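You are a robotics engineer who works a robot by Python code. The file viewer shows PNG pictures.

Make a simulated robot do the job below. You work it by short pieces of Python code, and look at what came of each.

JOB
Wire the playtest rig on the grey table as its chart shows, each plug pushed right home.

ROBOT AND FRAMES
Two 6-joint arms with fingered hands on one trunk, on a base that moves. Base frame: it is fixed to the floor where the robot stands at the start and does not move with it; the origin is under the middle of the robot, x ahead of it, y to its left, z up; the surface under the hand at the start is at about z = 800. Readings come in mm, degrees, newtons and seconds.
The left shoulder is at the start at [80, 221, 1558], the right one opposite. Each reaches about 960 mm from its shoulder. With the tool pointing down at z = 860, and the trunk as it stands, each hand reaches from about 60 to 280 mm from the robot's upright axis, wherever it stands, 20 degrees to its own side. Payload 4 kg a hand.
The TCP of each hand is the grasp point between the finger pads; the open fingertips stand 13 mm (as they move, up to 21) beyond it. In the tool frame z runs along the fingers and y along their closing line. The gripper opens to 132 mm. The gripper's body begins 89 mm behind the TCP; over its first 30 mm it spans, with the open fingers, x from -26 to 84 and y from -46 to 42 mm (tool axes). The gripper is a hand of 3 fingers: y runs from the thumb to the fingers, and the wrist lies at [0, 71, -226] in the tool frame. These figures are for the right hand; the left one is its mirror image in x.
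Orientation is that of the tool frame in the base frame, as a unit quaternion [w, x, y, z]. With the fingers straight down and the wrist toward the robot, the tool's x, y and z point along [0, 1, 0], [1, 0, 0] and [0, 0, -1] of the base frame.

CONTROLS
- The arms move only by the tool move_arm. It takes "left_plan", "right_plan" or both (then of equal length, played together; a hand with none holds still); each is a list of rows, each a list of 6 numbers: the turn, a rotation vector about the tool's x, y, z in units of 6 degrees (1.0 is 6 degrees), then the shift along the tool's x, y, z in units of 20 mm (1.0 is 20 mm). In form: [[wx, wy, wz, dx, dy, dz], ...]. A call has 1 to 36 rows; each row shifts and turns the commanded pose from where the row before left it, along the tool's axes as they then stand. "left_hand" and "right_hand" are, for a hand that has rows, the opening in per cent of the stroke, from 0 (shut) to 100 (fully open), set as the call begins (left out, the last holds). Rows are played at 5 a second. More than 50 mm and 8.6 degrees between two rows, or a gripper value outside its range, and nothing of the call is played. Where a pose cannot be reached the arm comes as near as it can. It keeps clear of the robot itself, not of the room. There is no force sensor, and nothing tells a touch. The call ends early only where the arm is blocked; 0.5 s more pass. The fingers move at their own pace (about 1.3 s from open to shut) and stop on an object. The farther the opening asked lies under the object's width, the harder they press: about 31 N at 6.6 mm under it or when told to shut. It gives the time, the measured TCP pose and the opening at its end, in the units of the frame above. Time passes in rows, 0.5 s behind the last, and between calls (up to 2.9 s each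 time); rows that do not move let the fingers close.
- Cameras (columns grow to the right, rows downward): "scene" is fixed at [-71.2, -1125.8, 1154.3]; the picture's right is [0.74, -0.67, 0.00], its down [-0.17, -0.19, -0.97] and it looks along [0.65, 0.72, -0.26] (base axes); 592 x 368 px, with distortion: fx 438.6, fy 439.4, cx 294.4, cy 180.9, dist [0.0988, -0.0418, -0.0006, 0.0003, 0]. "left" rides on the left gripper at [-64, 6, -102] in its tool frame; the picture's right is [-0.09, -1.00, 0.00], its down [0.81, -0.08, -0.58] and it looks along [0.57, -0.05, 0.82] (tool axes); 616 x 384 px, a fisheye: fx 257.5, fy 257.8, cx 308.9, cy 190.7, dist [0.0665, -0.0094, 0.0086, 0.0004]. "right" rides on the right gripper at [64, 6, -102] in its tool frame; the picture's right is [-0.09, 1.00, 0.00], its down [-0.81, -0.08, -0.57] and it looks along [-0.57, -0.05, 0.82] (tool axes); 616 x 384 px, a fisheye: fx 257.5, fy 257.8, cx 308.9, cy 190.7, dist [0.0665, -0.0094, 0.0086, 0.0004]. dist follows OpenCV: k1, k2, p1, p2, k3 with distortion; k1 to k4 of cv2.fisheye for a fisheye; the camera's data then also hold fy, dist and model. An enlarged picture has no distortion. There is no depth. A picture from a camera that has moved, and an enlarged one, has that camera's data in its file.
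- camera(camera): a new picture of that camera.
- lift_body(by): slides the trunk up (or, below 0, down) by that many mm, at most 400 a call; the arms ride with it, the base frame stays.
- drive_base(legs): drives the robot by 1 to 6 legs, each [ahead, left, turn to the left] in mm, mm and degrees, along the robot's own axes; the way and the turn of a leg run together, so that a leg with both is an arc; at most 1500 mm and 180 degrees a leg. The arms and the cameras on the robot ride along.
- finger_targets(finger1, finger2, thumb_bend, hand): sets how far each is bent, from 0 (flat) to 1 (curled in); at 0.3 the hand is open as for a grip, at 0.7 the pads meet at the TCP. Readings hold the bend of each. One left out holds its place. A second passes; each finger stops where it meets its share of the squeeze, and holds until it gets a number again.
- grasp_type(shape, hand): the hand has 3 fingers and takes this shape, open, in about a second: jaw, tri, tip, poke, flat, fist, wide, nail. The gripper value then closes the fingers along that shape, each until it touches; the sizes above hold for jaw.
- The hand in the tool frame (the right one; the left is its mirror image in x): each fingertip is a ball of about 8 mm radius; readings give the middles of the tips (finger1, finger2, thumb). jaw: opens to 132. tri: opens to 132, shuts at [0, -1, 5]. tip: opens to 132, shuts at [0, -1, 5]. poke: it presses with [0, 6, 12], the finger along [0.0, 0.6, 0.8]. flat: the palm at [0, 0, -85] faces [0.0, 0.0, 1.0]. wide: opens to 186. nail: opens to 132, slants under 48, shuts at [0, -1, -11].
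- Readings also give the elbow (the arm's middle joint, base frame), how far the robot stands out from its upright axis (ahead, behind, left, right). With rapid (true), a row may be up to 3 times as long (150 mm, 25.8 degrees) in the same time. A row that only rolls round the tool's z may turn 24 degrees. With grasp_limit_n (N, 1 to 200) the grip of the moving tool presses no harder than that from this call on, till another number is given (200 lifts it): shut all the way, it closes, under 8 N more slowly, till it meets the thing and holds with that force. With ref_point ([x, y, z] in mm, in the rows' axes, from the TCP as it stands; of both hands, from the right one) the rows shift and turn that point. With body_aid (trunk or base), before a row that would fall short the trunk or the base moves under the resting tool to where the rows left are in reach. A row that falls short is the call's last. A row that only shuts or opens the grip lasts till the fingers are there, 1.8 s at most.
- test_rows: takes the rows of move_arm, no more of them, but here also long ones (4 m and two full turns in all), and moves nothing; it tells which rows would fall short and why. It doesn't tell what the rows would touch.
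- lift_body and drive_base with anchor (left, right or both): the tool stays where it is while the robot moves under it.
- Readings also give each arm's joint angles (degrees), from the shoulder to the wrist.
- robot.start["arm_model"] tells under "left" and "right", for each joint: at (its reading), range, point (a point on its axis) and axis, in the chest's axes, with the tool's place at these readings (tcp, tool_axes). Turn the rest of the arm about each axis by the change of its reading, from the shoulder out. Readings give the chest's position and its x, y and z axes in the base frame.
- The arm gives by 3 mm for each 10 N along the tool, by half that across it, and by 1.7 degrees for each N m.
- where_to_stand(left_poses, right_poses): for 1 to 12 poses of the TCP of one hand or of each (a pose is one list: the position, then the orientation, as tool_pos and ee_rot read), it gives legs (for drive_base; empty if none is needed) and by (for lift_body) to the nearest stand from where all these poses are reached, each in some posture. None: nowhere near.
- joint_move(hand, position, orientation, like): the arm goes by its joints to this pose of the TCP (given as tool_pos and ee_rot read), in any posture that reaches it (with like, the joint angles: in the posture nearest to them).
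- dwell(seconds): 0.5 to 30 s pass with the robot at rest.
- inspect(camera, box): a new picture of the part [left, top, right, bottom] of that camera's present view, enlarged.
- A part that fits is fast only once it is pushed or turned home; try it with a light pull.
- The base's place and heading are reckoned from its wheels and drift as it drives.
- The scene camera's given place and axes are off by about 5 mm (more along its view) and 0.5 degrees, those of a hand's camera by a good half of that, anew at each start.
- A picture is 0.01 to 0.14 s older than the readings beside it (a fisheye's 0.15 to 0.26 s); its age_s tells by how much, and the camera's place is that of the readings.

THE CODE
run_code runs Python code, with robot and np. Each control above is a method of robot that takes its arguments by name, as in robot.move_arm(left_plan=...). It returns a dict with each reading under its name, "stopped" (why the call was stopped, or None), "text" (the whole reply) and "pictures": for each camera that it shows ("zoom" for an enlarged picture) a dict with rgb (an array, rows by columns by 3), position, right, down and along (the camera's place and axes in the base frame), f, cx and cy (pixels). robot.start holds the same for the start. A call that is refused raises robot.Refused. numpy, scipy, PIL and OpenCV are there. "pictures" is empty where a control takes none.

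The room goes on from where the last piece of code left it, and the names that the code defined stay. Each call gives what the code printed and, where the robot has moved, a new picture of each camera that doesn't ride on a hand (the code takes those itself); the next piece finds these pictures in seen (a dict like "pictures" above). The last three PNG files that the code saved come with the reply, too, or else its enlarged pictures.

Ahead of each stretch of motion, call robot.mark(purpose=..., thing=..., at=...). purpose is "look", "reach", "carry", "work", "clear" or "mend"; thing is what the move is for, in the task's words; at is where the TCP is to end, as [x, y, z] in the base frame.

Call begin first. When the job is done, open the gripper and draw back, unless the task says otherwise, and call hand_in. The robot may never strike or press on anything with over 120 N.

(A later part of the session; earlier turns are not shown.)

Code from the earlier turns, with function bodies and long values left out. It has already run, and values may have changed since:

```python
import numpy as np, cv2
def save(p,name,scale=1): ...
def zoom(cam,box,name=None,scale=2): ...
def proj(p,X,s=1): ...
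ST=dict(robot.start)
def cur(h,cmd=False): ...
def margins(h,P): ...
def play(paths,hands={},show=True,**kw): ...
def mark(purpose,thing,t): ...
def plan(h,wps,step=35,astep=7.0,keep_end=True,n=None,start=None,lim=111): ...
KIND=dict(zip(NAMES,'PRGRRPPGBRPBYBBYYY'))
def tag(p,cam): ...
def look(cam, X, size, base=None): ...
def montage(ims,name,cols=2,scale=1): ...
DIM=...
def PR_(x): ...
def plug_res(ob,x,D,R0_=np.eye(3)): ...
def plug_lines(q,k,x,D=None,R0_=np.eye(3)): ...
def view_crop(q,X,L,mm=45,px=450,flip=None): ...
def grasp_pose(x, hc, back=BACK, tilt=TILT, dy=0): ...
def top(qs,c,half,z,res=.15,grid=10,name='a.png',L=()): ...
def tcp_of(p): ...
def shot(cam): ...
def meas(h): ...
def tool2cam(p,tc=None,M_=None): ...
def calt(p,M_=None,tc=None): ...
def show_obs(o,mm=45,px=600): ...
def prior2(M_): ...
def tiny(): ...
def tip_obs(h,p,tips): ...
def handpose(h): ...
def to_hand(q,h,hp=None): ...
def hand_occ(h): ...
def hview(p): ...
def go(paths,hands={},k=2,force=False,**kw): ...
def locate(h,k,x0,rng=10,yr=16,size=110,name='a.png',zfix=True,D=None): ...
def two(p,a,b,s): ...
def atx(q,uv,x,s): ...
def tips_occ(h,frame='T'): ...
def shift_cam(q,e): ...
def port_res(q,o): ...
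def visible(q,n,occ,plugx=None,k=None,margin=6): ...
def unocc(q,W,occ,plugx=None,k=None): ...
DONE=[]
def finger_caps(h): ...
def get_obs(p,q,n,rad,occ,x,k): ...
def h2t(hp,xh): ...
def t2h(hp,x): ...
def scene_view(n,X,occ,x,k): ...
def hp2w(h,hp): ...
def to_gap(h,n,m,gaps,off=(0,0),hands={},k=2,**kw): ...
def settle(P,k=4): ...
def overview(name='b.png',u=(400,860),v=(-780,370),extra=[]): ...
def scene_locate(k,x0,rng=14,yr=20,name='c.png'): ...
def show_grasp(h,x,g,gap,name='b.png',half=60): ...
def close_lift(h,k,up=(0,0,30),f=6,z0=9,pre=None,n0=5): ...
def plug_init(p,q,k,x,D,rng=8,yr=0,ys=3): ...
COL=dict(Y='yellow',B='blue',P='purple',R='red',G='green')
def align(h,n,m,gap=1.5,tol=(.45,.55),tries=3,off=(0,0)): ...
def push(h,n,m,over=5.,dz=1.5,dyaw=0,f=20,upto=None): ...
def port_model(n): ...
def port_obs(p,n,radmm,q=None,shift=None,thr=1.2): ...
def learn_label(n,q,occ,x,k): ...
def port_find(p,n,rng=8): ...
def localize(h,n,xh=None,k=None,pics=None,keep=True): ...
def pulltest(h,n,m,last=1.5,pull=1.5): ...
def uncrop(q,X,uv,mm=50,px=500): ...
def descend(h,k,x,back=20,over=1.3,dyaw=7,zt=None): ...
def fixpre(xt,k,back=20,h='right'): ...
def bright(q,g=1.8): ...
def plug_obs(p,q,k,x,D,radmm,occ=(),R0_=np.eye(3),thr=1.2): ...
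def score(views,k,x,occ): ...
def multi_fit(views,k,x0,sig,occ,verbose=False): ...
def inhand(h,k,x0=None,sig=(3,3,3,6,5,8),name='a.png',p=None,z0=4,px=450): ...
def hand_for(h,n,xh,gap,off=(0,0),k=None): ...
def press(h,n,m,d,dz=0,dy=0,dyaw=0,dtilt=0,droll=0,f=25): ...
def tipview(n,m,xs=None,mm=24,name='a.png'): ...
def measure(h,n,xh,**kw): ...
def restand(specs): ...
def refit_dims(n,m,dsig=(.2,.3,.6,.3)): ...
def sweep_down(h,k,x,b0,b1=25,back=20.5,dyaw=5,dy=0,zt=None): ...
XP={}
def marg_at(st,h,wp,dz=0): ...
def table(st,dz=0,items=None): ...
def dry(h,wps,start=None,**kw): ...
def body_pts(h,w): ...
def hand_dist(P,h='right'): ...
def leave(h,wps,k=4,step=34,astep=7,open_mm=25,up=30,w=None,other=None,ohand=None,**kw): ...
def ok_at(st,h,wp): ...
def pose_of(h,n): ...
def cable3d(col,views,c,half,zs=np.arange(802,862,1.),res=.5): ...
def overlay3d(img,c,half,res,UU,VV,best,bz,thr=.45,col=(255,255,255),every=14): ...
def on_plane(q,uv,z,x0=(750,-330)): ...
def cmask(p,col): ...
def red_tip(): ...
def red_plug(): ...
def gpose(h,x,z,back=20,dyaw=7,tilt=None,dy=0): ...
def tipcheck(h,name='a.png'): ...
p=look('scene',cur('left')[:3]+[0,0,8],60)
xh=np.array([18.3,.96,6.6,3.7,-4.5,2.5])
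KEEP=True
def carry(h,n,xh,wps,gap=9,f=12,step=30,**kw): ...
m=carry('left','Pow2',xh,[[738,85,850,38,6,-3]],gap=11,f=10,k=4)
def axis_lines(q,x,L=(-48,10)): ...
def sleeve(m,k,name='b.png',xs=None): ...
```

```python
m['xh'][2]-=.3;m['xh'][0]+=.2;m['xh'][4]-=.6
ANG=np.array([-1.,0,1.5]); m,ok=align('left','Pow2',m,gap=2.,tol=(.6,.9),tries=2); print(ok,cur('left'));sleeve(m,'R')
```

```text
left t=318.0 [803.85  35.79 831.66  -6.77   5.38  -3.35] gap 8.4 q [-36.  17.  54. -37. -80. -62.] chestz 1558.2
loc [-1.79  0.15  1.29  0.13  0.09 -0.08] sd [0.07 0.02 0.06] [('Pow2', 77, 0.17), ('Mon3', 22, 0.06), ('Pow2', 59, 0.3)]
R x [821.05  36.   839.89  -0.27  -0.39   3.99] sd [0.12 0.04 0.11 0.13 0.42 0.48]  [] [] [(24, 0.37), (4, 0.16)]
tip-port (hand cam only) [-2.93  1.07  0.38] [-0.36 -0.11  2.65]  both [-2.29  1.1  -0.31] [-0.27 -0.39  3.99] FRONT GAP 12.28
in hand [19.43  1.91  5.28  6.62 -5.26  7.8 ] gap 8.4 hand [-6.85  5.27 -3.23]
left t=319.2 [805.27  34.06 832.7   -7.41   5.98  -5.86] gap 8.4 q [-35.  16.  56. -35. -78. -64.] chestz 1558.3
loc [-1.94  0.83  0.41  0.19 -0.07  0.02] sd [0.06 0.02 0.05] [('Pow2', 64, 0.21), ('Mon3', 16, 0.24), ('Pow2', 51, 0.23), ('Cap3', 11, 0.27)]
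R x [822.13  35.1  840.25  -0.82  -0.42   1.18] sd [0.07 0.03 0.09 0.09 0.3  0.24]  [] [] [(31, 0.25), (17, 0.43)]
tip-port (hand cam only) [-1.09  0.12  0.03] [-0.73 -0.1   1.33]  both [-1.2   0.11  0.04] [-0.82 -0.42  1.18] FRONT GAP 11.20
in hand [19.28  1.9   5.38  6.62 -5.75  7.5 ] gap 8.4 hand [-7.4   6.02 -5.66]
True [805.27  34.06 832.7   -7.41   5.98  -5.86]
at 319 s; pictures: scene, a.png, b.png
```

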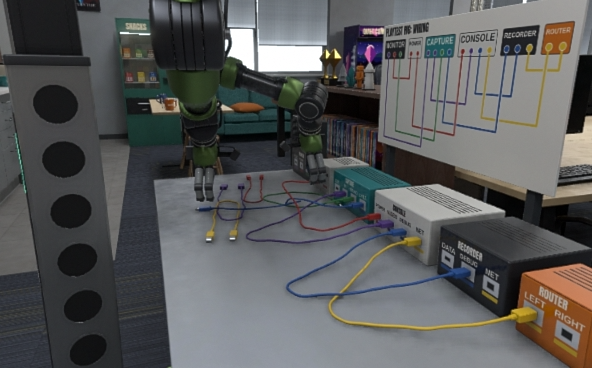

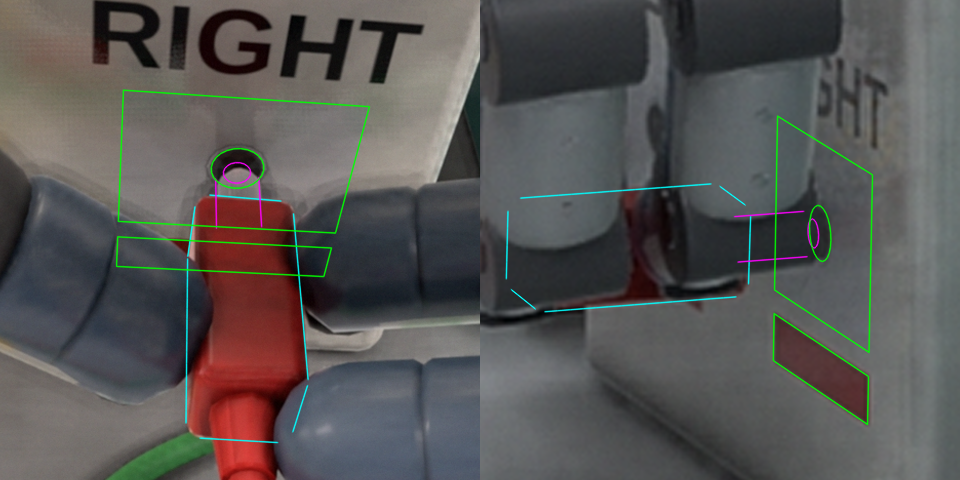

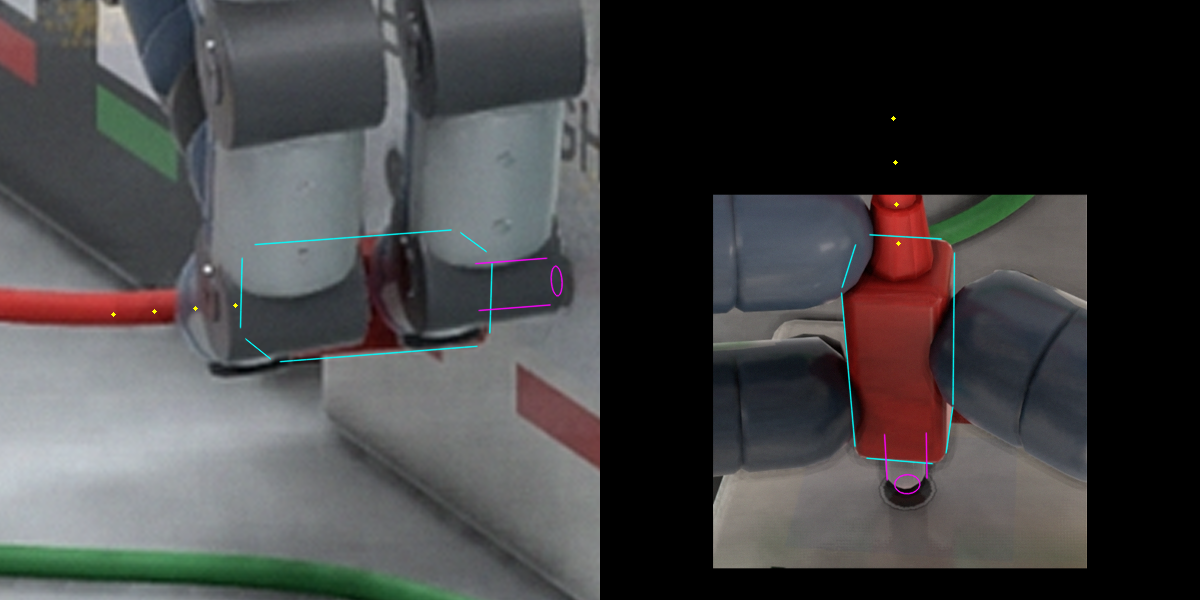

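```python
m=push('left','Pow2',m,over=6.5,dz=1.0,dyaw=0,f=15);sleeve(m,'R')
```

```text
left t=321.3 [816.13  33.34 830.64  -7.58   5.78  -5.77] gap 7.5 q [-34.  18.  52. -36. -77. -64.] chestz 1558.6
loc [-0.64  1.77  1.75  0.27 -0.01  0.12] sd [0.07 0.02 0.06] [('Pow2', 48, 0.15), ('Mon3', 8, 0.26), ('Pow1', 11, 0.11), ('Pow2', 41, 0.23), ('Cap2', 14, 0.26)]
R x [833.35  35.16 840.12  -0.19  -0.35   4.06] sd [0.09 0.03 0.09 0.11 0.38 0.31]  [] [] [(29, 0.29), (7, 0.25)]
tip-port (hand cam only) [10.1   0.23 -0.29] [-0.25 -0.82  3.69]  both [10.01  0.26 -0.08] [-0.19 -0.35  4.06] FRONT GAP -0.01
in hand [18.41  1.62  6.11  7.3  -5.36 10.25] gap 7.5 hand [-7.45  5.76 -5.5 ]
>>> gap with the plug on the port axis 0.04 [-0.22 -0.54  3.99]
deflection [-5.55  0.3  -1.68 -0.05 -0.26  0.16]
at 321 s; pictures: scene, a.png, b.png
```

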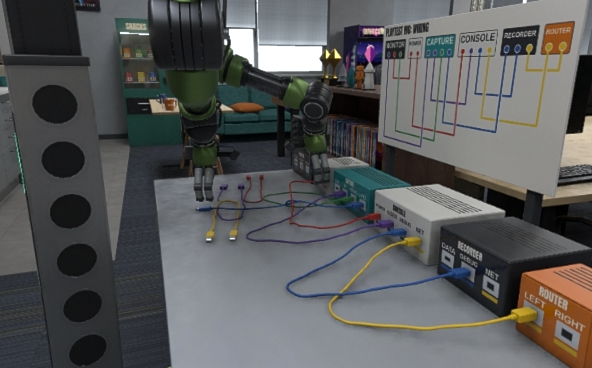

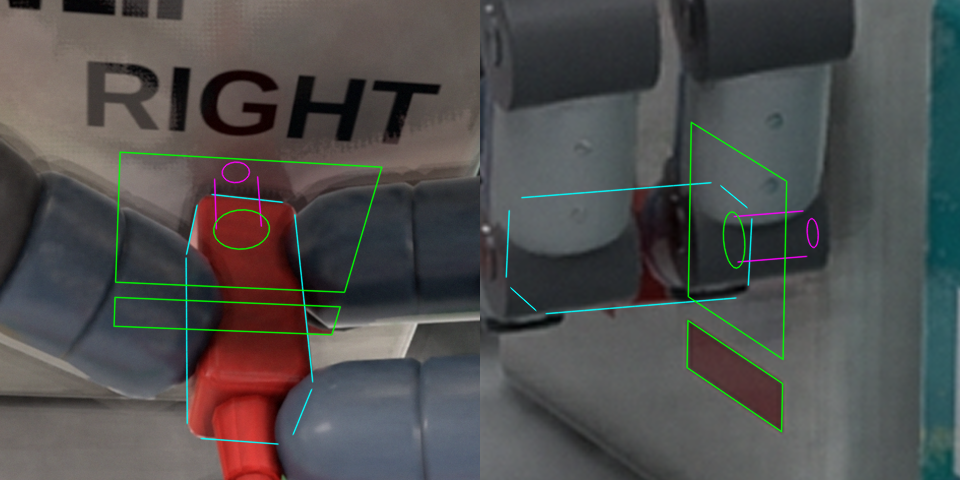

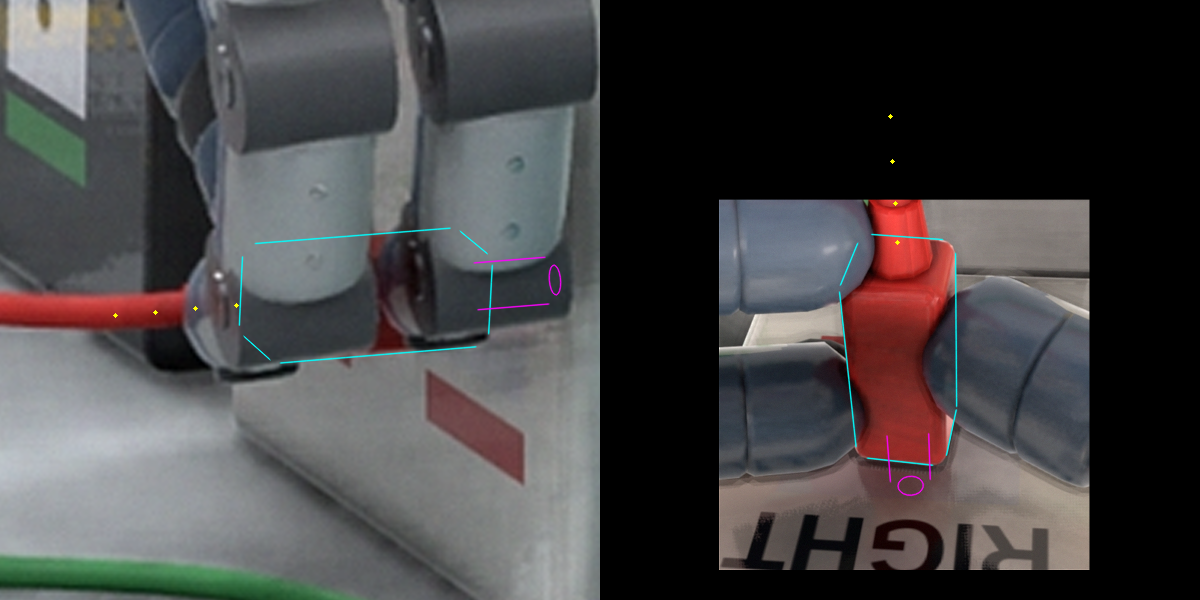

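```python
m=press('left','Pow2',m,2.0,dz=.2,f=18)
```

```text
left t=322.4 [816.23  33.14 830.45  -7.57   5.71  -5.76] gap 7.8 q [-34.  19.  51. -36. -77. -64.] chestz 1558.5
loc [-0.65  1.89  1.8   0.27 -0.02  0.14] sd [0.07 0.02 0.06] [('Pow2', 53, 0.17), ('Mon3', 6, 0.3), ('Pow1', 11, 0.08), ('Pow2', 45, 0.21), ('Cap2', 15, 0.3)]
R x [833.38  35.16 840.12  -0.01  -0.14   4.21] sd [0.09 0.03 0.09 0.12 0.4  0.33]  [] [] [(25, 0.18), (7, 0.18)]
tip-port (hand cam only) [10.01  0.27 -0.05] [-0.07 -0.32  4.14]  both [10.05  0.29 -0.03] [-0.01 -0.14  4.21] FRONT GAP -0.05
in hand [18.35  1.67  6.29  7.42 -5.08 10.4 ] gap 7.8 hand [-7.43  5.69 -5.5 ]
>>> gap with the plug on the port axis -0.02 [-0.03 -0.19  4.22]
deflection [-7.47  0.22 -2.02 -0.03 -0.32  0.17]
at 322 s; pictures: scene, a.png
```

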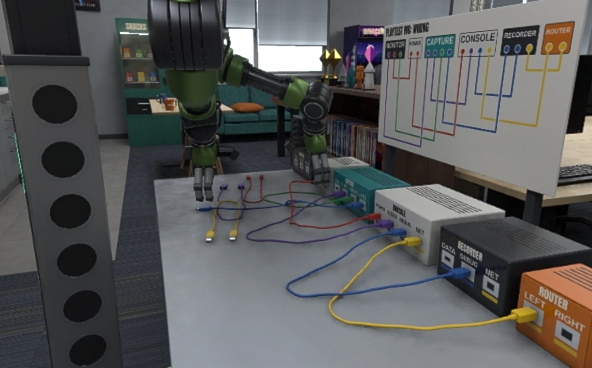

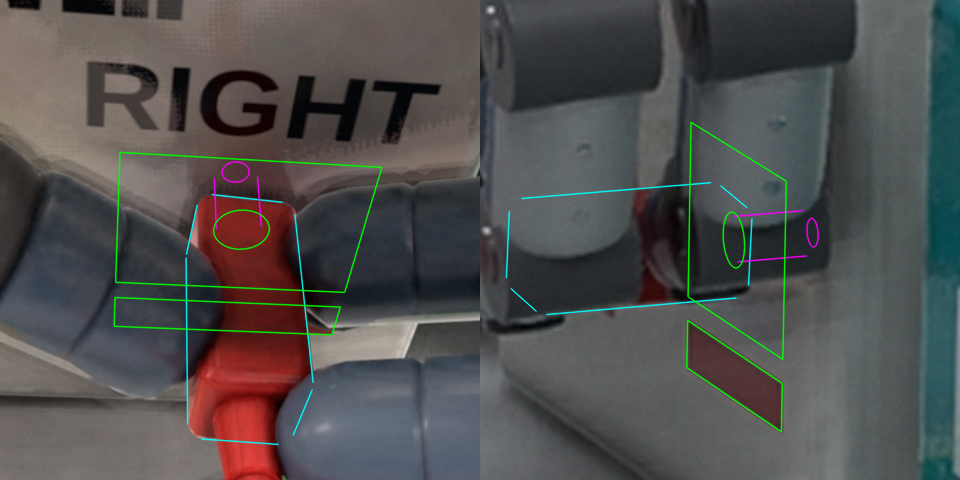

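```python
m=pulltest('left','Pow2',m,last=0,pull=2.0)
ps=overview()
p=tag(zoom('scene',[225,160,365,247]),'scene');save(bright(p,1.4),'c.png',2);save(shot('left'),'a.png',2)
```

```text
left t=324.4 [816.32  33.2  831.1   -7.49   6.06  -5.84] gap 7.1 q [-35.  18.  53. -36. -77. -64.] chestz 1557.7
loc [-1.98  1.03  0.86  0.27  0.03  0.19] sd [0.09 0.03 0.07] [('Pow2', 47, 0.22), ('Pow1', 10, 0.11), ('Pow2', 40, 0.35), ('Cap2', 14, 0.28)]
R x [833.33  35.12 840.09   0.39   1.23   4.09] sd [0.09 0.03 0.09 0.09 0.37 0.28]  [] [] [(29, 0.22), (8, 0.29)]
tip-port (hand cam only) [9.76 0.3  0.16] [0.23 0.41 3.7 ]  both [9.99 0.31 0.17] [0.39 1.23 4.09] FRONT GAP 0.01
in hand [19.5   2.5   6.41  7.54 -3.97 10.4 ] gap 7.1 hand [-7.29  5.99 -5.58]
>>> gap with the plug on the port axis 0.10 [0.33 0.96 3.93]
deflection [ 0.76 -0.81 -0.29  0.11 -0.03  0.08]
at 324 s; pictures: scene, b.png, c.png, a.png
```

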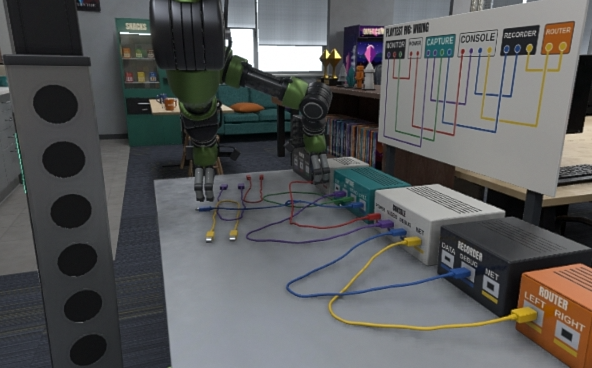

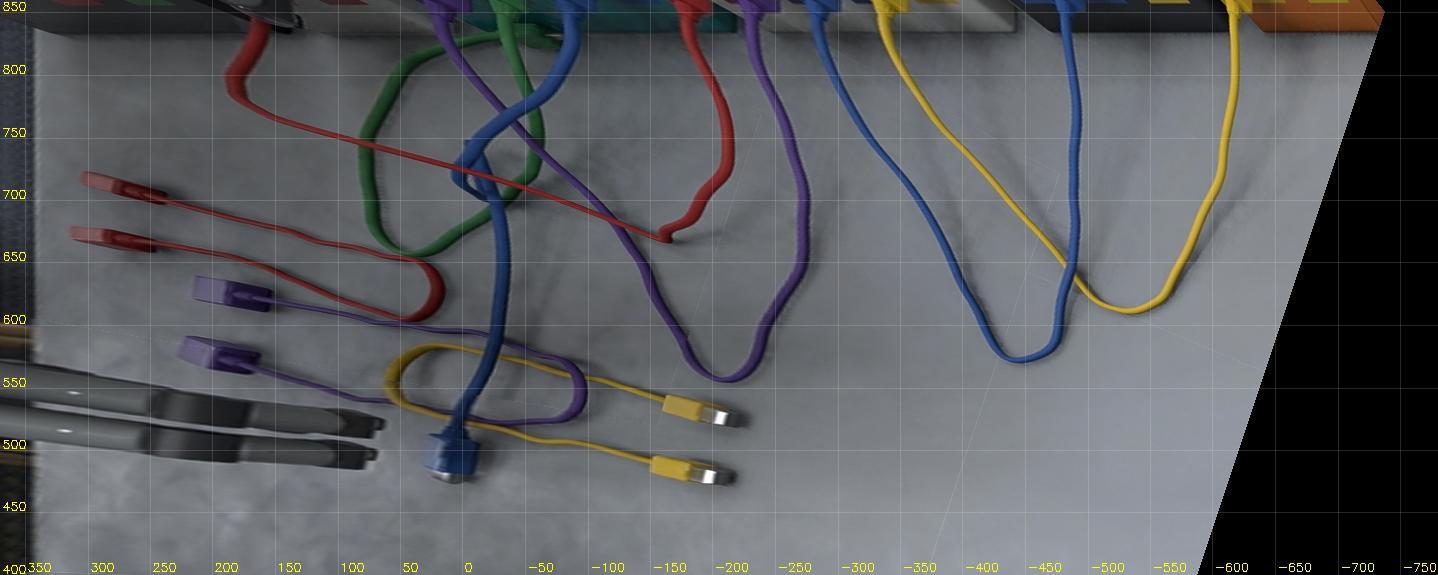

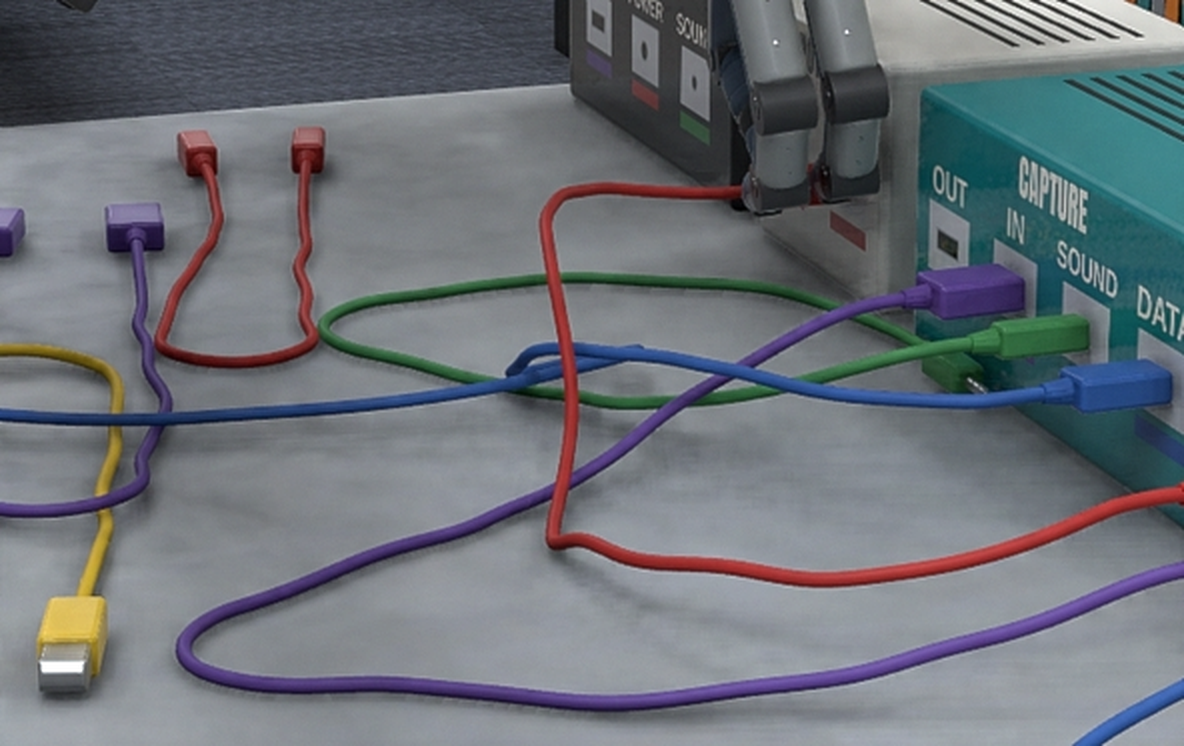

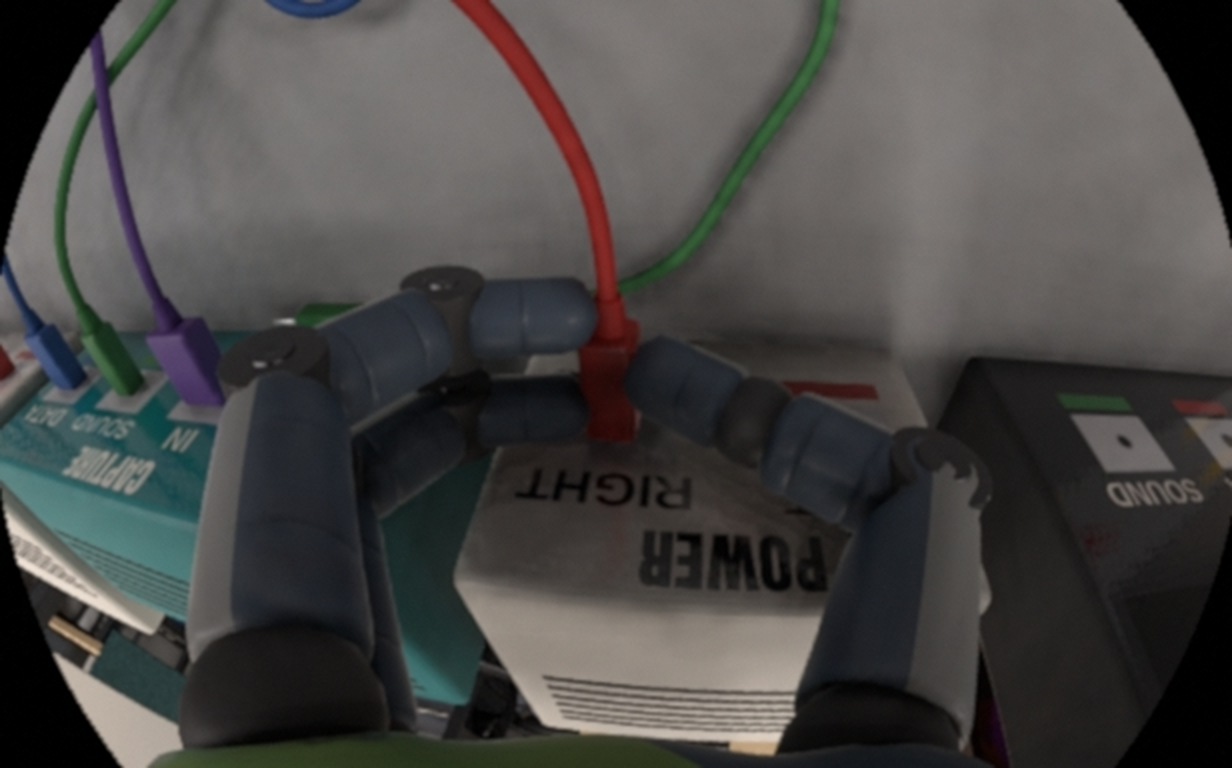

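```python
DONE.append('Pow2');ANG=np.zeros(3);KEEP=False;mL=m
x,im=locate('right','B',XP['B1b'],6,8);show_grasp('right',x,gpose('right',x,800,19,3.5),26);print(margins('right',[gpose('right',x,797,19,3.5)]))
```

```text
B x [483.73   4.22 805.22 160.08  -4.55   0.37] sd [0.08 0.04 0.12 0.08 0.38 0.37]  [] [] [(70, 0.13)]
[(array([ -68.61,  -19.48,   87.48,  -10.52,  -31.24, -164.1 ]), np.float64(7.903739606124702), np.float64(570.9592945664555))]
at 324 s; pictures: a.png, b.png
```

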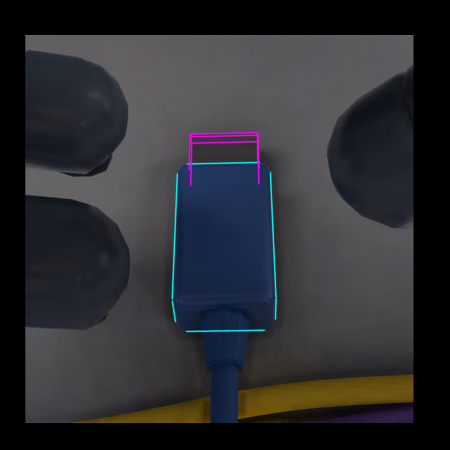

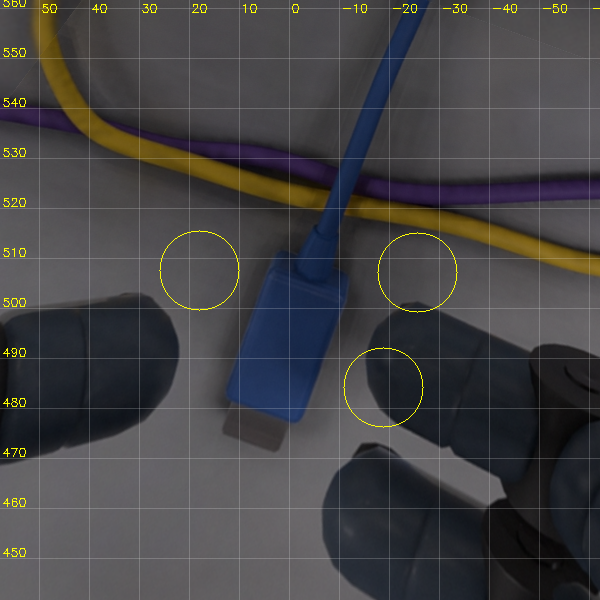

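```python
mark('reach','blue plug',gpose('right',x,797,18.7,3.5))
xt=descend('right','B',x,18.5,over=1.0,dyaw=3.5,zt=800.3);print(xt,fixpre(xt,'B',19))
pw=look('right',cur('right')[:3],220);save(bright(pw,1.6),'b.png')
```

```text
right 4 rows; margins [2, 4, 7, 8, 8]
right t=326.3 [500.25  -2.87 799.02 163.9   -0.21   2.04] gap 26.5 q [ -70.  -19.   87.  -13.  -31. -161.] chestz 1557.7
[65] [18.22 -1.19  7.75 -4.06 -4.61 -2.14]
table in hand 2.795022868994007 [[12.3, 21.0, -11.1], [-12.5, 20.9, -11.3], [-0.3, -21.4, -13.4]]
[18.22 -1.19  7.75 -4.06 -4.61 -2.14] None
at 326 s; pictures: scene, c.png, b.png
```

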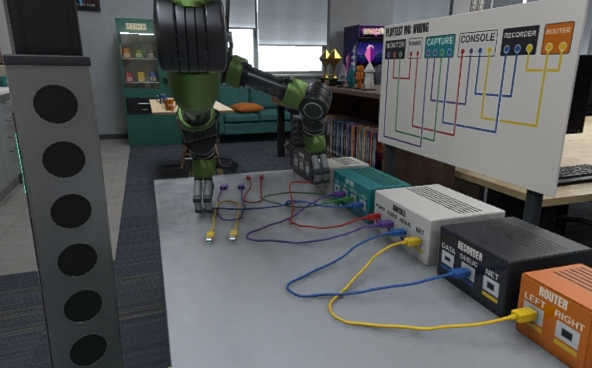

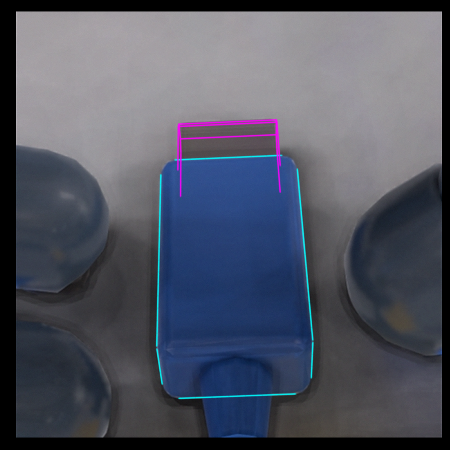

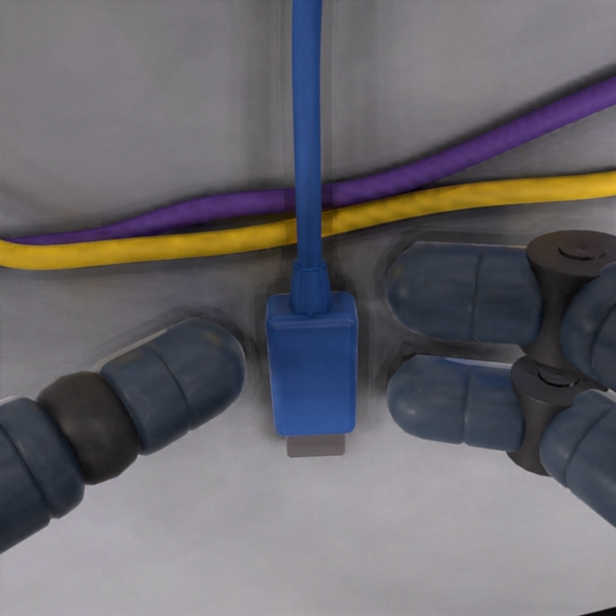

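```python
xh=close_lift('right','B',up=(4,-2,32),z0=7.6,pre=(-.7,0,0));print(xh,ST['right_finger_gap'])
```

```text
right t=330.1 [505.18  -5.32 829.16 163.82  -0.25   2.2 ] gap 11.5 q [ -69.  -22.   95.  -10.  -36. -165.] chestz 1557.7
[[12.0, 15.2, -11.3], [-12.4, 13.6, -10.9], [0.4, -14.2, -12.0]]
[32] [18.93 -1.84  7.24 -8.87 -1.76 -4.1 ]
[18.93 -1.84  7.24 -8.87 -1.76 -4.1 ] 11.5
at 330 s; pictures: scene, a.png
```

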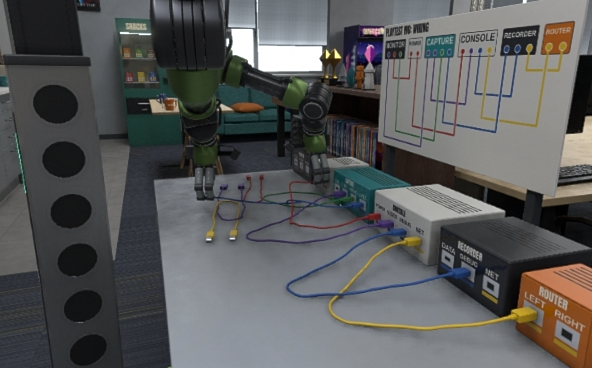

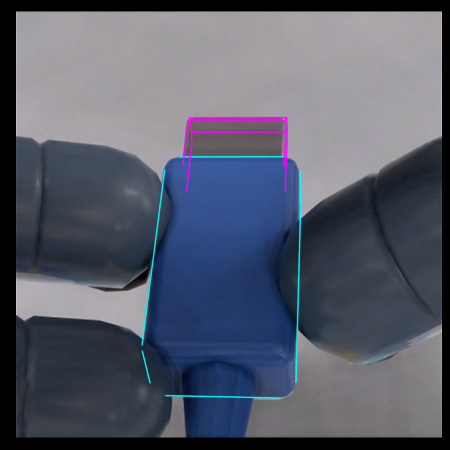

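```python
ANG=np.array([-1.,0,-1.])
wps=[[545,-15,868,138,0,2],[620,-85,890,80,0,2],[690,-250,895,25,0,2],[728,-420,885,8,1,3]]
print(dry('right',wps+[hand_for('right','Rec1',xh,39)+[0,0,6,0,0,0],hand_for('right','Rec1',xh,11)]))
P=plan('right',wps);print(hand_dist(P))
m=carry('right','Rec1',xh,wps,gap=11,f=10,k=4)
ps=overview()
```

```text
every row is in reach
right fingertips at the last pose, as now bent (base frame): [[523.0, -762.0, 847.0], [546.0, -769.0, 848.0], [527.0, -793.0, 847.0]]
right 27 rows; margins [5, 9, 17, 24, 31, 37, 43, 43, 42, 42, 41, 41, 41, 40, 37, 35, 33, 32, 31, 30, 30, 32, 34, 37, 40, 43, 45, 46]
[191, 189, 187, 187, 189, 193, 192, 186, 182, 179, 177, 176, 177, 180, 185, 188, 189, 193, 199, 210, 216, 228, 247, 271, 298, 328, 350, 361]
right 34 rows; margins [5, 9, 16, 23, 29, 35, 41, 43, 42, 42, 41, 41, 41, 41, 40, 38, 36, 34, 32, 31, 30, 30, 31, 32, 34, 36, 39, 41, 44, 47, 51, 55, 58, 58, 58]
right t=338.0 [ 797.11 -498.19  832.97    8.      2.21    2.77] gap 11.4 q [  41.   -0.   76.  -35.  -56. -110.] chestz 1557.7
[28, 28, 27, 27, 27, 27, 26] [19.05 -2.31  7.35 -9.47 -2.76 -5.83]
loc [-0.19  0.01  0.46  0.09  0.13  0.11] sd [0.06 0.03 0.06] [('Rec1', 48, 0.16), ('Rec2', 28, 0.12), ('Con2', 8, 0.22), ('Con3', 19, 0.24), ('Rec1', 46, 0.17), ('Rec2', 47, 0.19)]
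label points 50
B x [ 815.85 -498.15  841.54   -1.32    0.09   -3.12] sd [0.07 0.03 0.09 0.09 0.24 0.26]  [] [] [(34, 0.32), (30, 0.14)]
tip-port (hand cam only) [-9.62 -4.    1.16] [-1.22 -1.15 -2.57]  both [-9.57 -4.    1.42] [-1.32  0.09 -3.12] FRONT GAP 18.57
in hand [19.05 -2.24  7.53 -9.42 -1.5  -6.31] gap 11.4 hand [8.11 2.09 2.88]
at 338 s; pictures: scene, a.png, b.png
```

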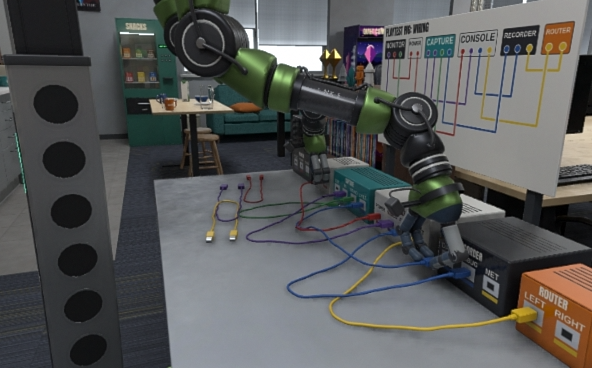

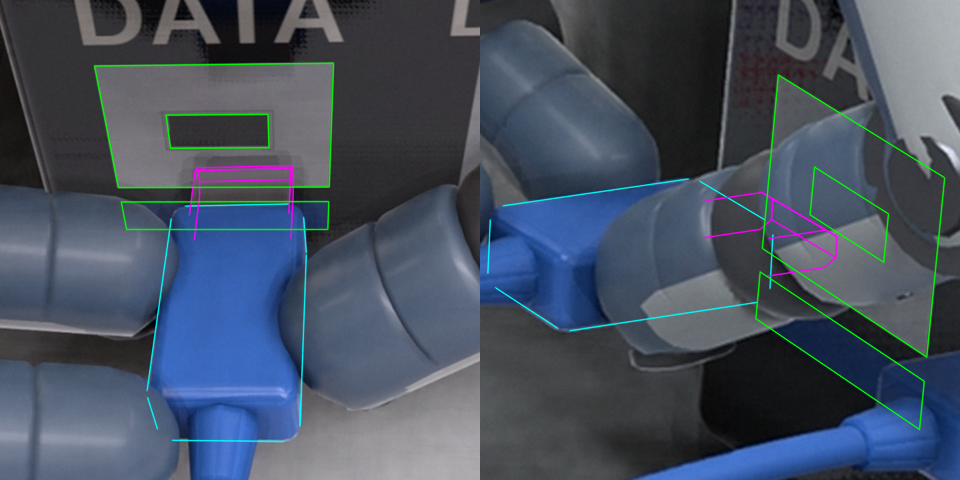

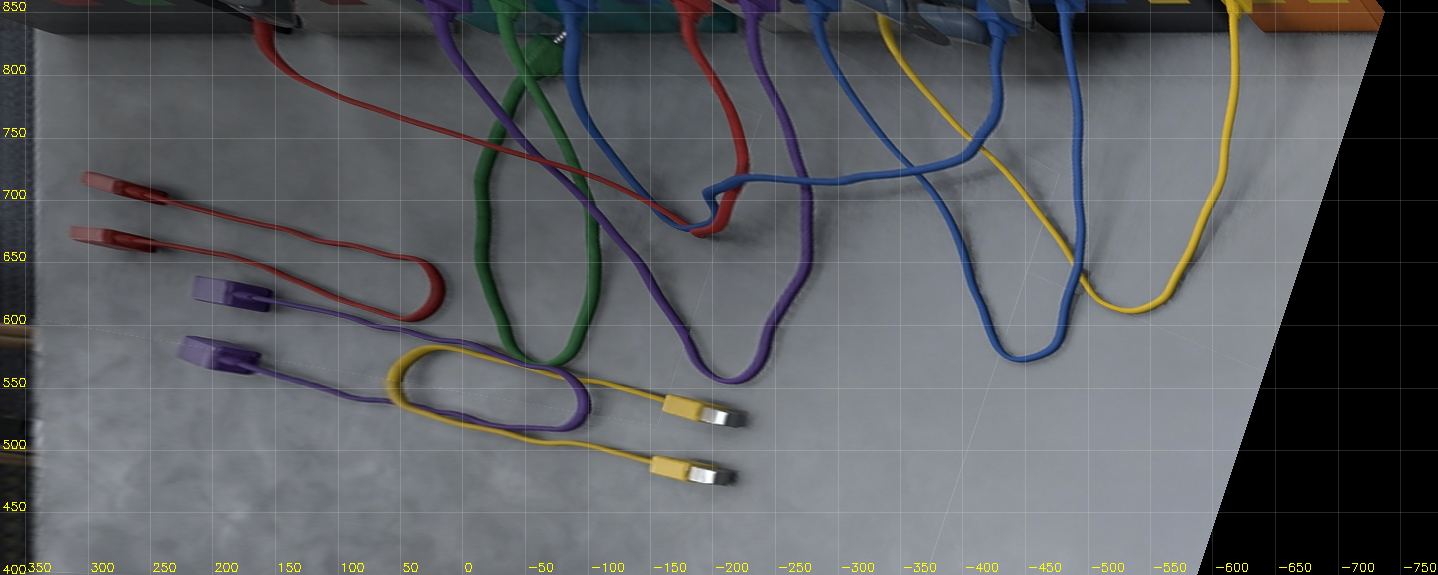

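```python
ANG=np.array([-1.,0,-2.]); m,ok=align('right','Rec1',m,tol=(.7,.9),tries=2); print(ok,cur('right'))
```

```text
right t=339.9 [ 804.58 -492.93  831.86    8.55    2.38    3.85] gap 10.7 q [  41.    1.   75.  -34.  -56. -110.] chestz 1557.7
loc [ 0.76  0.1  -0.04  0.01  0.03  0.18] sd [0.04 0.02 0.04] [('Rec1', 82, 0.1), ('Rec2', 12, 0.09), ('Con2', 6, 0.37), ('Con3', 13, 0.46), ('Rec1', 76, 0.16), ('Rec2', 26, 0.22), ('Rec3', 40, 0.12)]
B x [ 824.34 -492.76  839.76   -0.6    -0.76   -1.58] sd [0.05 0.03 0.07 0.1  0.2  0.31]  [] [] [(30, 0.24), (20, 0.13)]
tip-port (hand cam only) [-1.27  1.51 -0.46] [-0.45 -1.43 -1.14]  both [-1.07  1.48 -0.49] [-0.6  -0.76 -1.58] FRONT GAP 10.07
in hand [19.11 -2.26  7.32 -9.36 -2.46 -5.77] gap 10.7 hand [8.73 2.35 3.86]
right t=340.9 [ 804.52 -493.81  831.75    8.12    2.95    3.13] gap 10.8 q [  40.    0.   75.  -35.  -56. -109.] chestz 1557.7
loc [ 0.48  0.44  0.02 -0.05  0.09  0.2 ] sd [0.05 0.02 0.04] [('Rec1', 82, 0.14), ('Rec2', 12, 0.15), ('Con3', 16, 0.4), ('Rec1', 66, 0.16), ('Rec2', 27, 0.2), ('Rec3', 39, 0.13)]
B x [ 824.03 -493.55  839.45   -0.63   -0.69    0.33] sd [0.05 0.03 0.07 0.09 0.2  0.25]  [] [] [(36, 0.45), (27, 0.21)]
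tip-port (hand cam only) [-1.76  0.71 -0.71] [-0.44 -1.91  1.11]  both [-1.38  0.69 -0.79] [-0.63 -0.69  0.33] FRONT GAP 10.38
in hand [19.19 -2.48  6.87 -8.98 -3.03 -3.18] gap 10.8 hand [8.32 2.85 3.1 ]
True [ 804.52 -493.81  831.75    8.12    2.95    3.13]
at 341 s; pictures: scene, a.png
```

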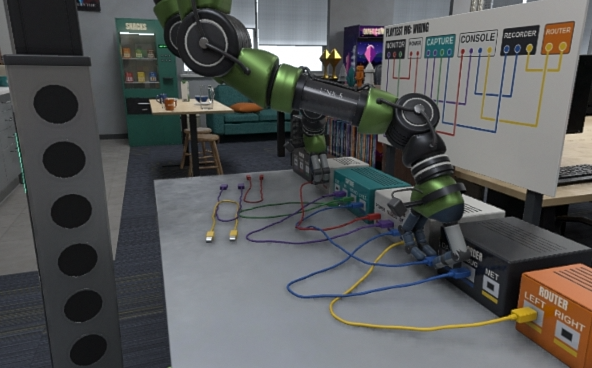

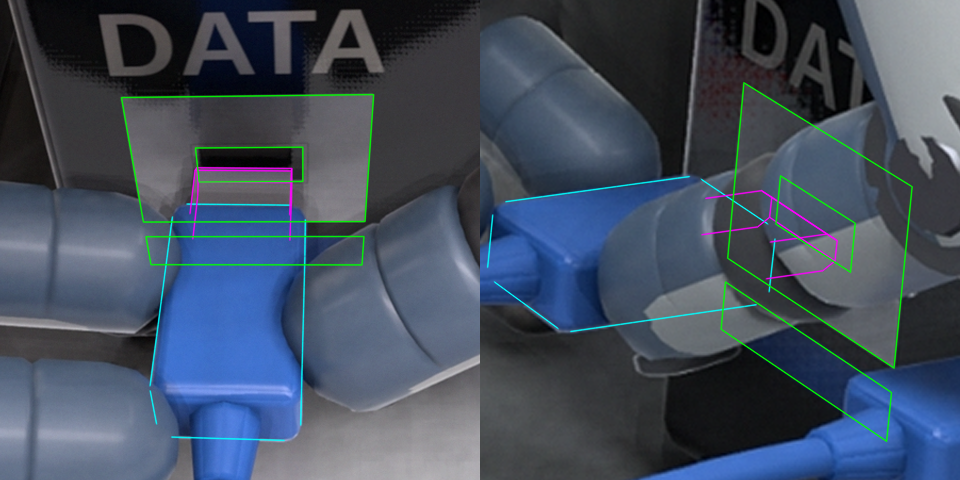

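```python
def push(h,n,m,over=5.,dz=1.5,dyaw=0,f=20,upto=None,dtilt=0):
    L=DIM[KIND[n]][4];s0=hp2w(h,m['hp']);c0=cur(h,True);m['off']=s0-c0
    a=hand_for(h,n,m['xh'],0.);a[3:]=s0[3:];a[1:3]=s0[1:3]-m['rel'][1:]*.95;a[0]=s0[0]-m['rel'][0]
    tot=(L+over) if upto is None else upto;ds=np.linspace(0,tot,int(np.ceil(tot/3))+1)[1:]
    if np.hypot(*m['rel'][1:])>.6: ds=np.r_[max(m['rel'][0],-1.)*.7,ds]
    P=np.array([s0]+[a+[d,0,dz*np.clip((d-3)/5,0,1),dyaw*np.clip((d-4)/(L-4),0,1),dtilt*np.clip((d-3)/(L-3),0,1),0] for d in ds])-s0+c0
    play({h:settle(P)},{h:0},grasp_limit_n=f)
    m2=measure(h,n,m['xh']);m2['off']=m['off'];print('deflection',(hp2w(h,m2['hp'])-cur(h,True)-m['off']));return m2
m=push('right','Rec1',m,over=7.5,dz=.5,dyaw=-.5,f=18)
```

```text
right t=343.2 [ 816.17 -492.81  830.8     7.78    2.91    3.27] gap 10.7 q [  40.    2.   73.  -35.  -56. -108.] chestz 1558.3
loc [-0.21 -0.2   1.2  -0.08 -0.01  0.17] sd [0.05 0.02 0.05] [('Rec1', 64, 0.15), ('Con3', 20, 0.2), ('Rec1', 52, 0.16), ('Rec2', 9, 0.22), ('Rec3', 54, 0.15)]
B x [ 833.92 -494.03  839.93   -3.77   -1.32   -2.78] sd [0.05 0.03 0.07 0.11 0.17 0.28]  [] [] [(32, 0.15), (29, 0.08)]
tip-port (hand cam only) [ 8.32 -0.29 -0.35] [-3.68 -1.79 -2.47]  both [ 8.49 -0.31 -0.41] [-3.77 -1.32 -2.78] FRONT GAP 0.49
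in hand [ 18.04  -3.02   7.21 -11.79  -3.52  -6.49] gap 10.7 hand [7.95 2.91 3.19]
>>> gap with the plug on the port axis 0.70 [-3.66 -1.87 -2.34]
deflection [-6.91  1.02 -1.04  0.13  0.05  0.09]
at 343 s; pictures: scene, a.png
```

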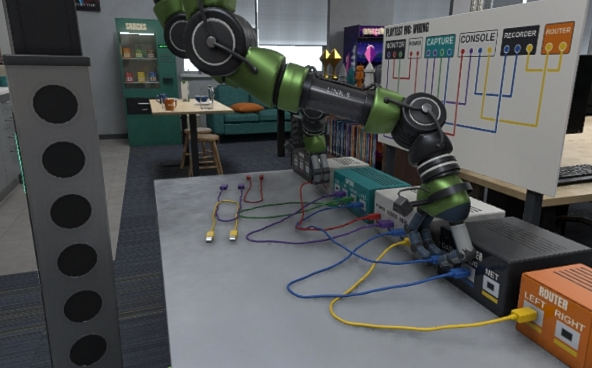

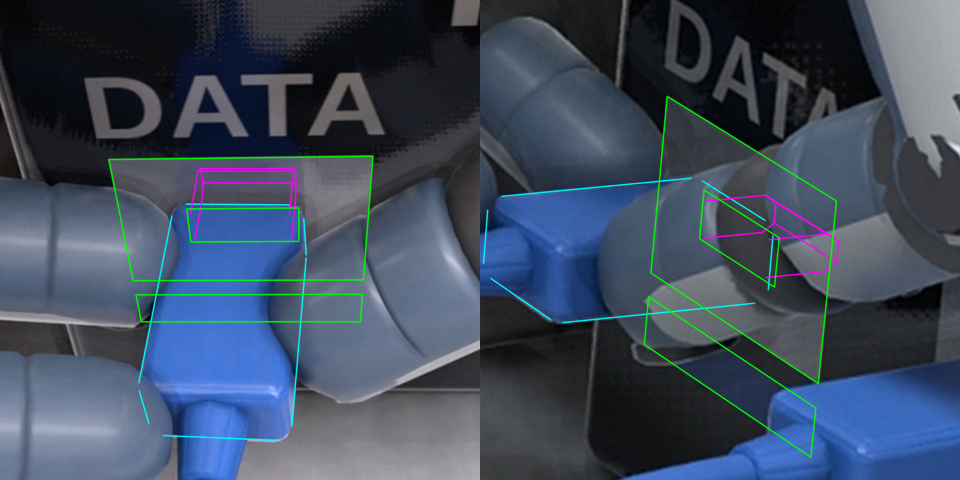

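```python
m=press('right','Rec1',m,1.8,dy=-2.0,dyaw=1.0,f=20)
```

```text
right t=344.3 [ 815.8  -494.03  833.75    8.71    2.37    3.43] gap 10.9 q [  40.    3.   73.  -34.  -56. -109.] chestz 1558.3
loc [ 0.57  0.1  -1.25  0.01 -0.07  0.1 ] sd [0.05 0.02 0.04] [('Rec1', 65, 0.11), ('Con3', 20, 0.14), ('Rec1', 51, 0.14), ('Rec2', 10, 0.17), ('Rec3', 53, 0.13)]
B x [ 834.23 -494.2   839.94   -1.91   -3.34   -3.3 ] sd [0.04 0.03 0.06 0.1  0.16 0.27]  [] [] [(34, 0.14), (28, 0.2)]
tip-port (hand cam only) [ 8.76 -0.16 -0.72] [-1.82 -3.48 -3.13]  both [ 8.8  -0.19 -0.72] [-1.91 -3.34 -3.3 ] FRONT GAP 0.18
in hand [ 17.91  -2.55   6.85 -10.94  -5.1   -7.13] gap 10.9 hand [8.82 2.44 3.43]
>>> gap with the plug on the port axis 0.36 [-1.76 -3.75 -2.85]
deflection [-8.28  2.12 -0.54 -0.   -0.41  0.33]
at 344 s; pictures: scene, a.png
```

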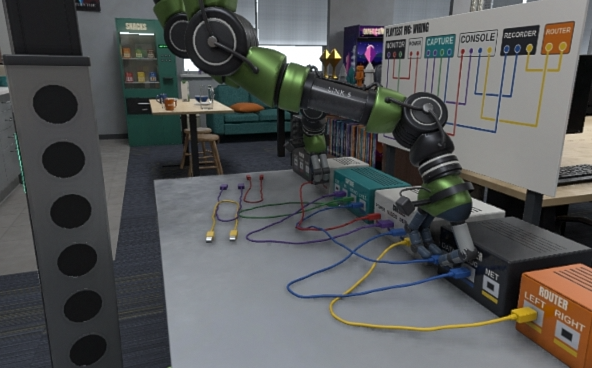

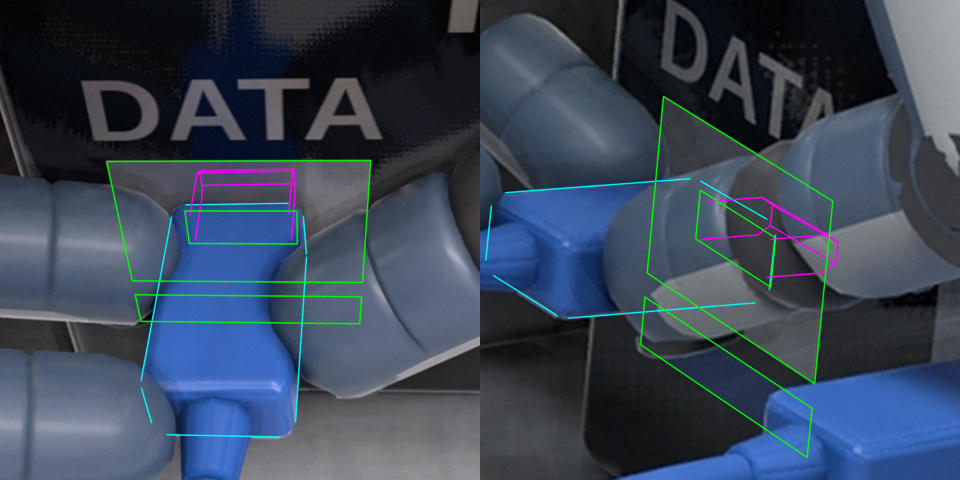

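```python
m=press('right','Rec1',m,.8,dy=-.8,dz=-1.6,dtilt=.6,f=20)
```

```text
right t=345.6 [ 817.82 -496.6   830.09    8.83    3.23    3.58] gap 11.6 q [  40.    2.   73.  -34.  -55. -109.] chestz 1558.7
loc [-1.01  1.78  0.95  0.02 -0.02  0.13] sd [0.05 0.02 0.04] [('Rec1', 61, 0.11), ('Rec2', 8, 0.15), ('Con3', 20, 0.22), ('Rec1', 53, 0.14), ('Rec2', 11, 0.36), ('Rec3', 60, 0.09)]
B x [ 834.55 -494.29  839.81   -0.16   -0.65   -3.3 ] sd [0.05 0.03 0.06 0.1  0.17 0.27]  [] [] [(33, 0.23), (29, 0.18)]
tip-port (hand cam only) [ 9.03  0.01 -0.42] [-0.06 -1.09 -3.01]  both [ 9.14 -0.01 -0.42] [-0.16 -0.65 -3.3 ] FRONT GAP -0.14
in hand [18.08 -1.68  7.88 -9.15 -3.3  -7.37] gap 11.6 hand [8.95 3.26 3.6 ]
>>> gap with the plug on the port axis 0.18 [ 0.06 -1.45 -2.61]
deflection [-8.65  2.03 -0.4   0.13 -0.2   0.5 ]
at 346 s; pictures: scene, a.png
```

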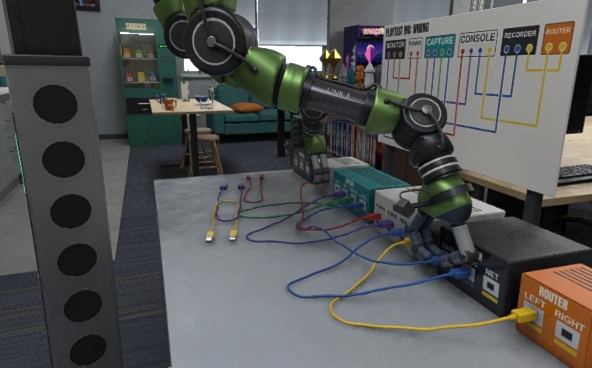

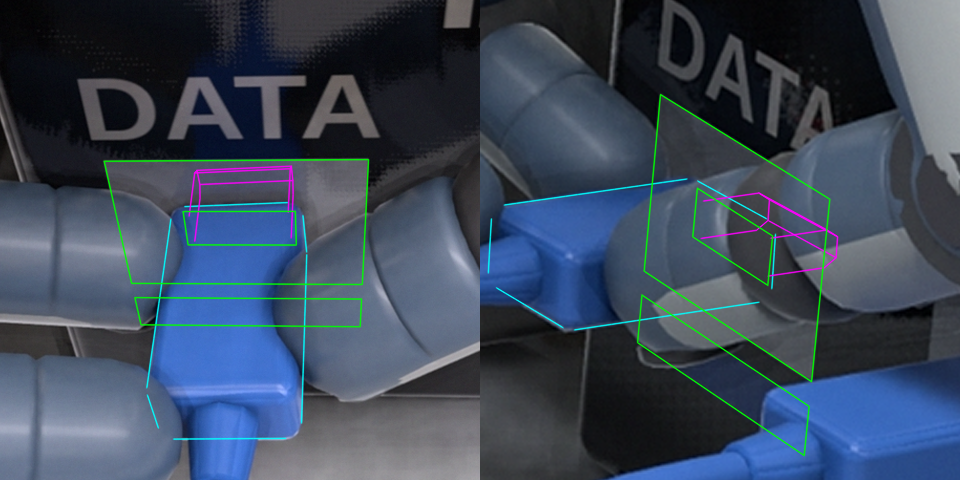

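```python
m=pulltest('right','Rec1',m,last=0,pull=2.)
p=tag(zoom('scene',[190,160,370,272]),'scene');save(bright(p,1.4),'c.png',2.2);save(shot('left'),'b.png',2)
```

```text
right t=347.2 [ 815.83 -495.41  830.74    8.86    3.6     3.42] gap 10.7 q [  40.    2.   74.  -34.  -55. -109.] chestz 1559.0
loc [-0.2   0.99  1.4   0.01 -0.05  0.07] sd [0.04 0.02 0.04] [('Rec1', 63, 0.12), ('Con2', 6, 0.23), ('Con3', 23, 0.29), ('Rec1', 51, 0.1), ('Rec2', 14, 0.44), ('Rec3', 60, 0.13)]
B x [ 834.5  -494.28  839.9     0.     -1.31   -2.25] sd [0.07 0.03 0.09 0.09 0.22 0.26]  [] [] [(32, 0.21), (24, 0.12)]
tip-port (hand cam only) [ 9.01  0.02 -0.44] [ 0.   -1.58 -2.25]  both [ 9.08  0.03 -0.44] [ 0.   -1.31 -2.25] FRONT GAP -0.08
in hand [19.12 -2.32  6.72 -9.02 -4.38 -6.2 ] gap 10.7 hand [8.93 3.65 3.42]
>>> gap with the plug on the port axis 0.13 [ 0.1  -1.63 -1.95]
deflection [0.83 0.41 1.1  0.11 0.2  0.32]
at 347 s; pictures: scene, a.png, c.png, b.png
```

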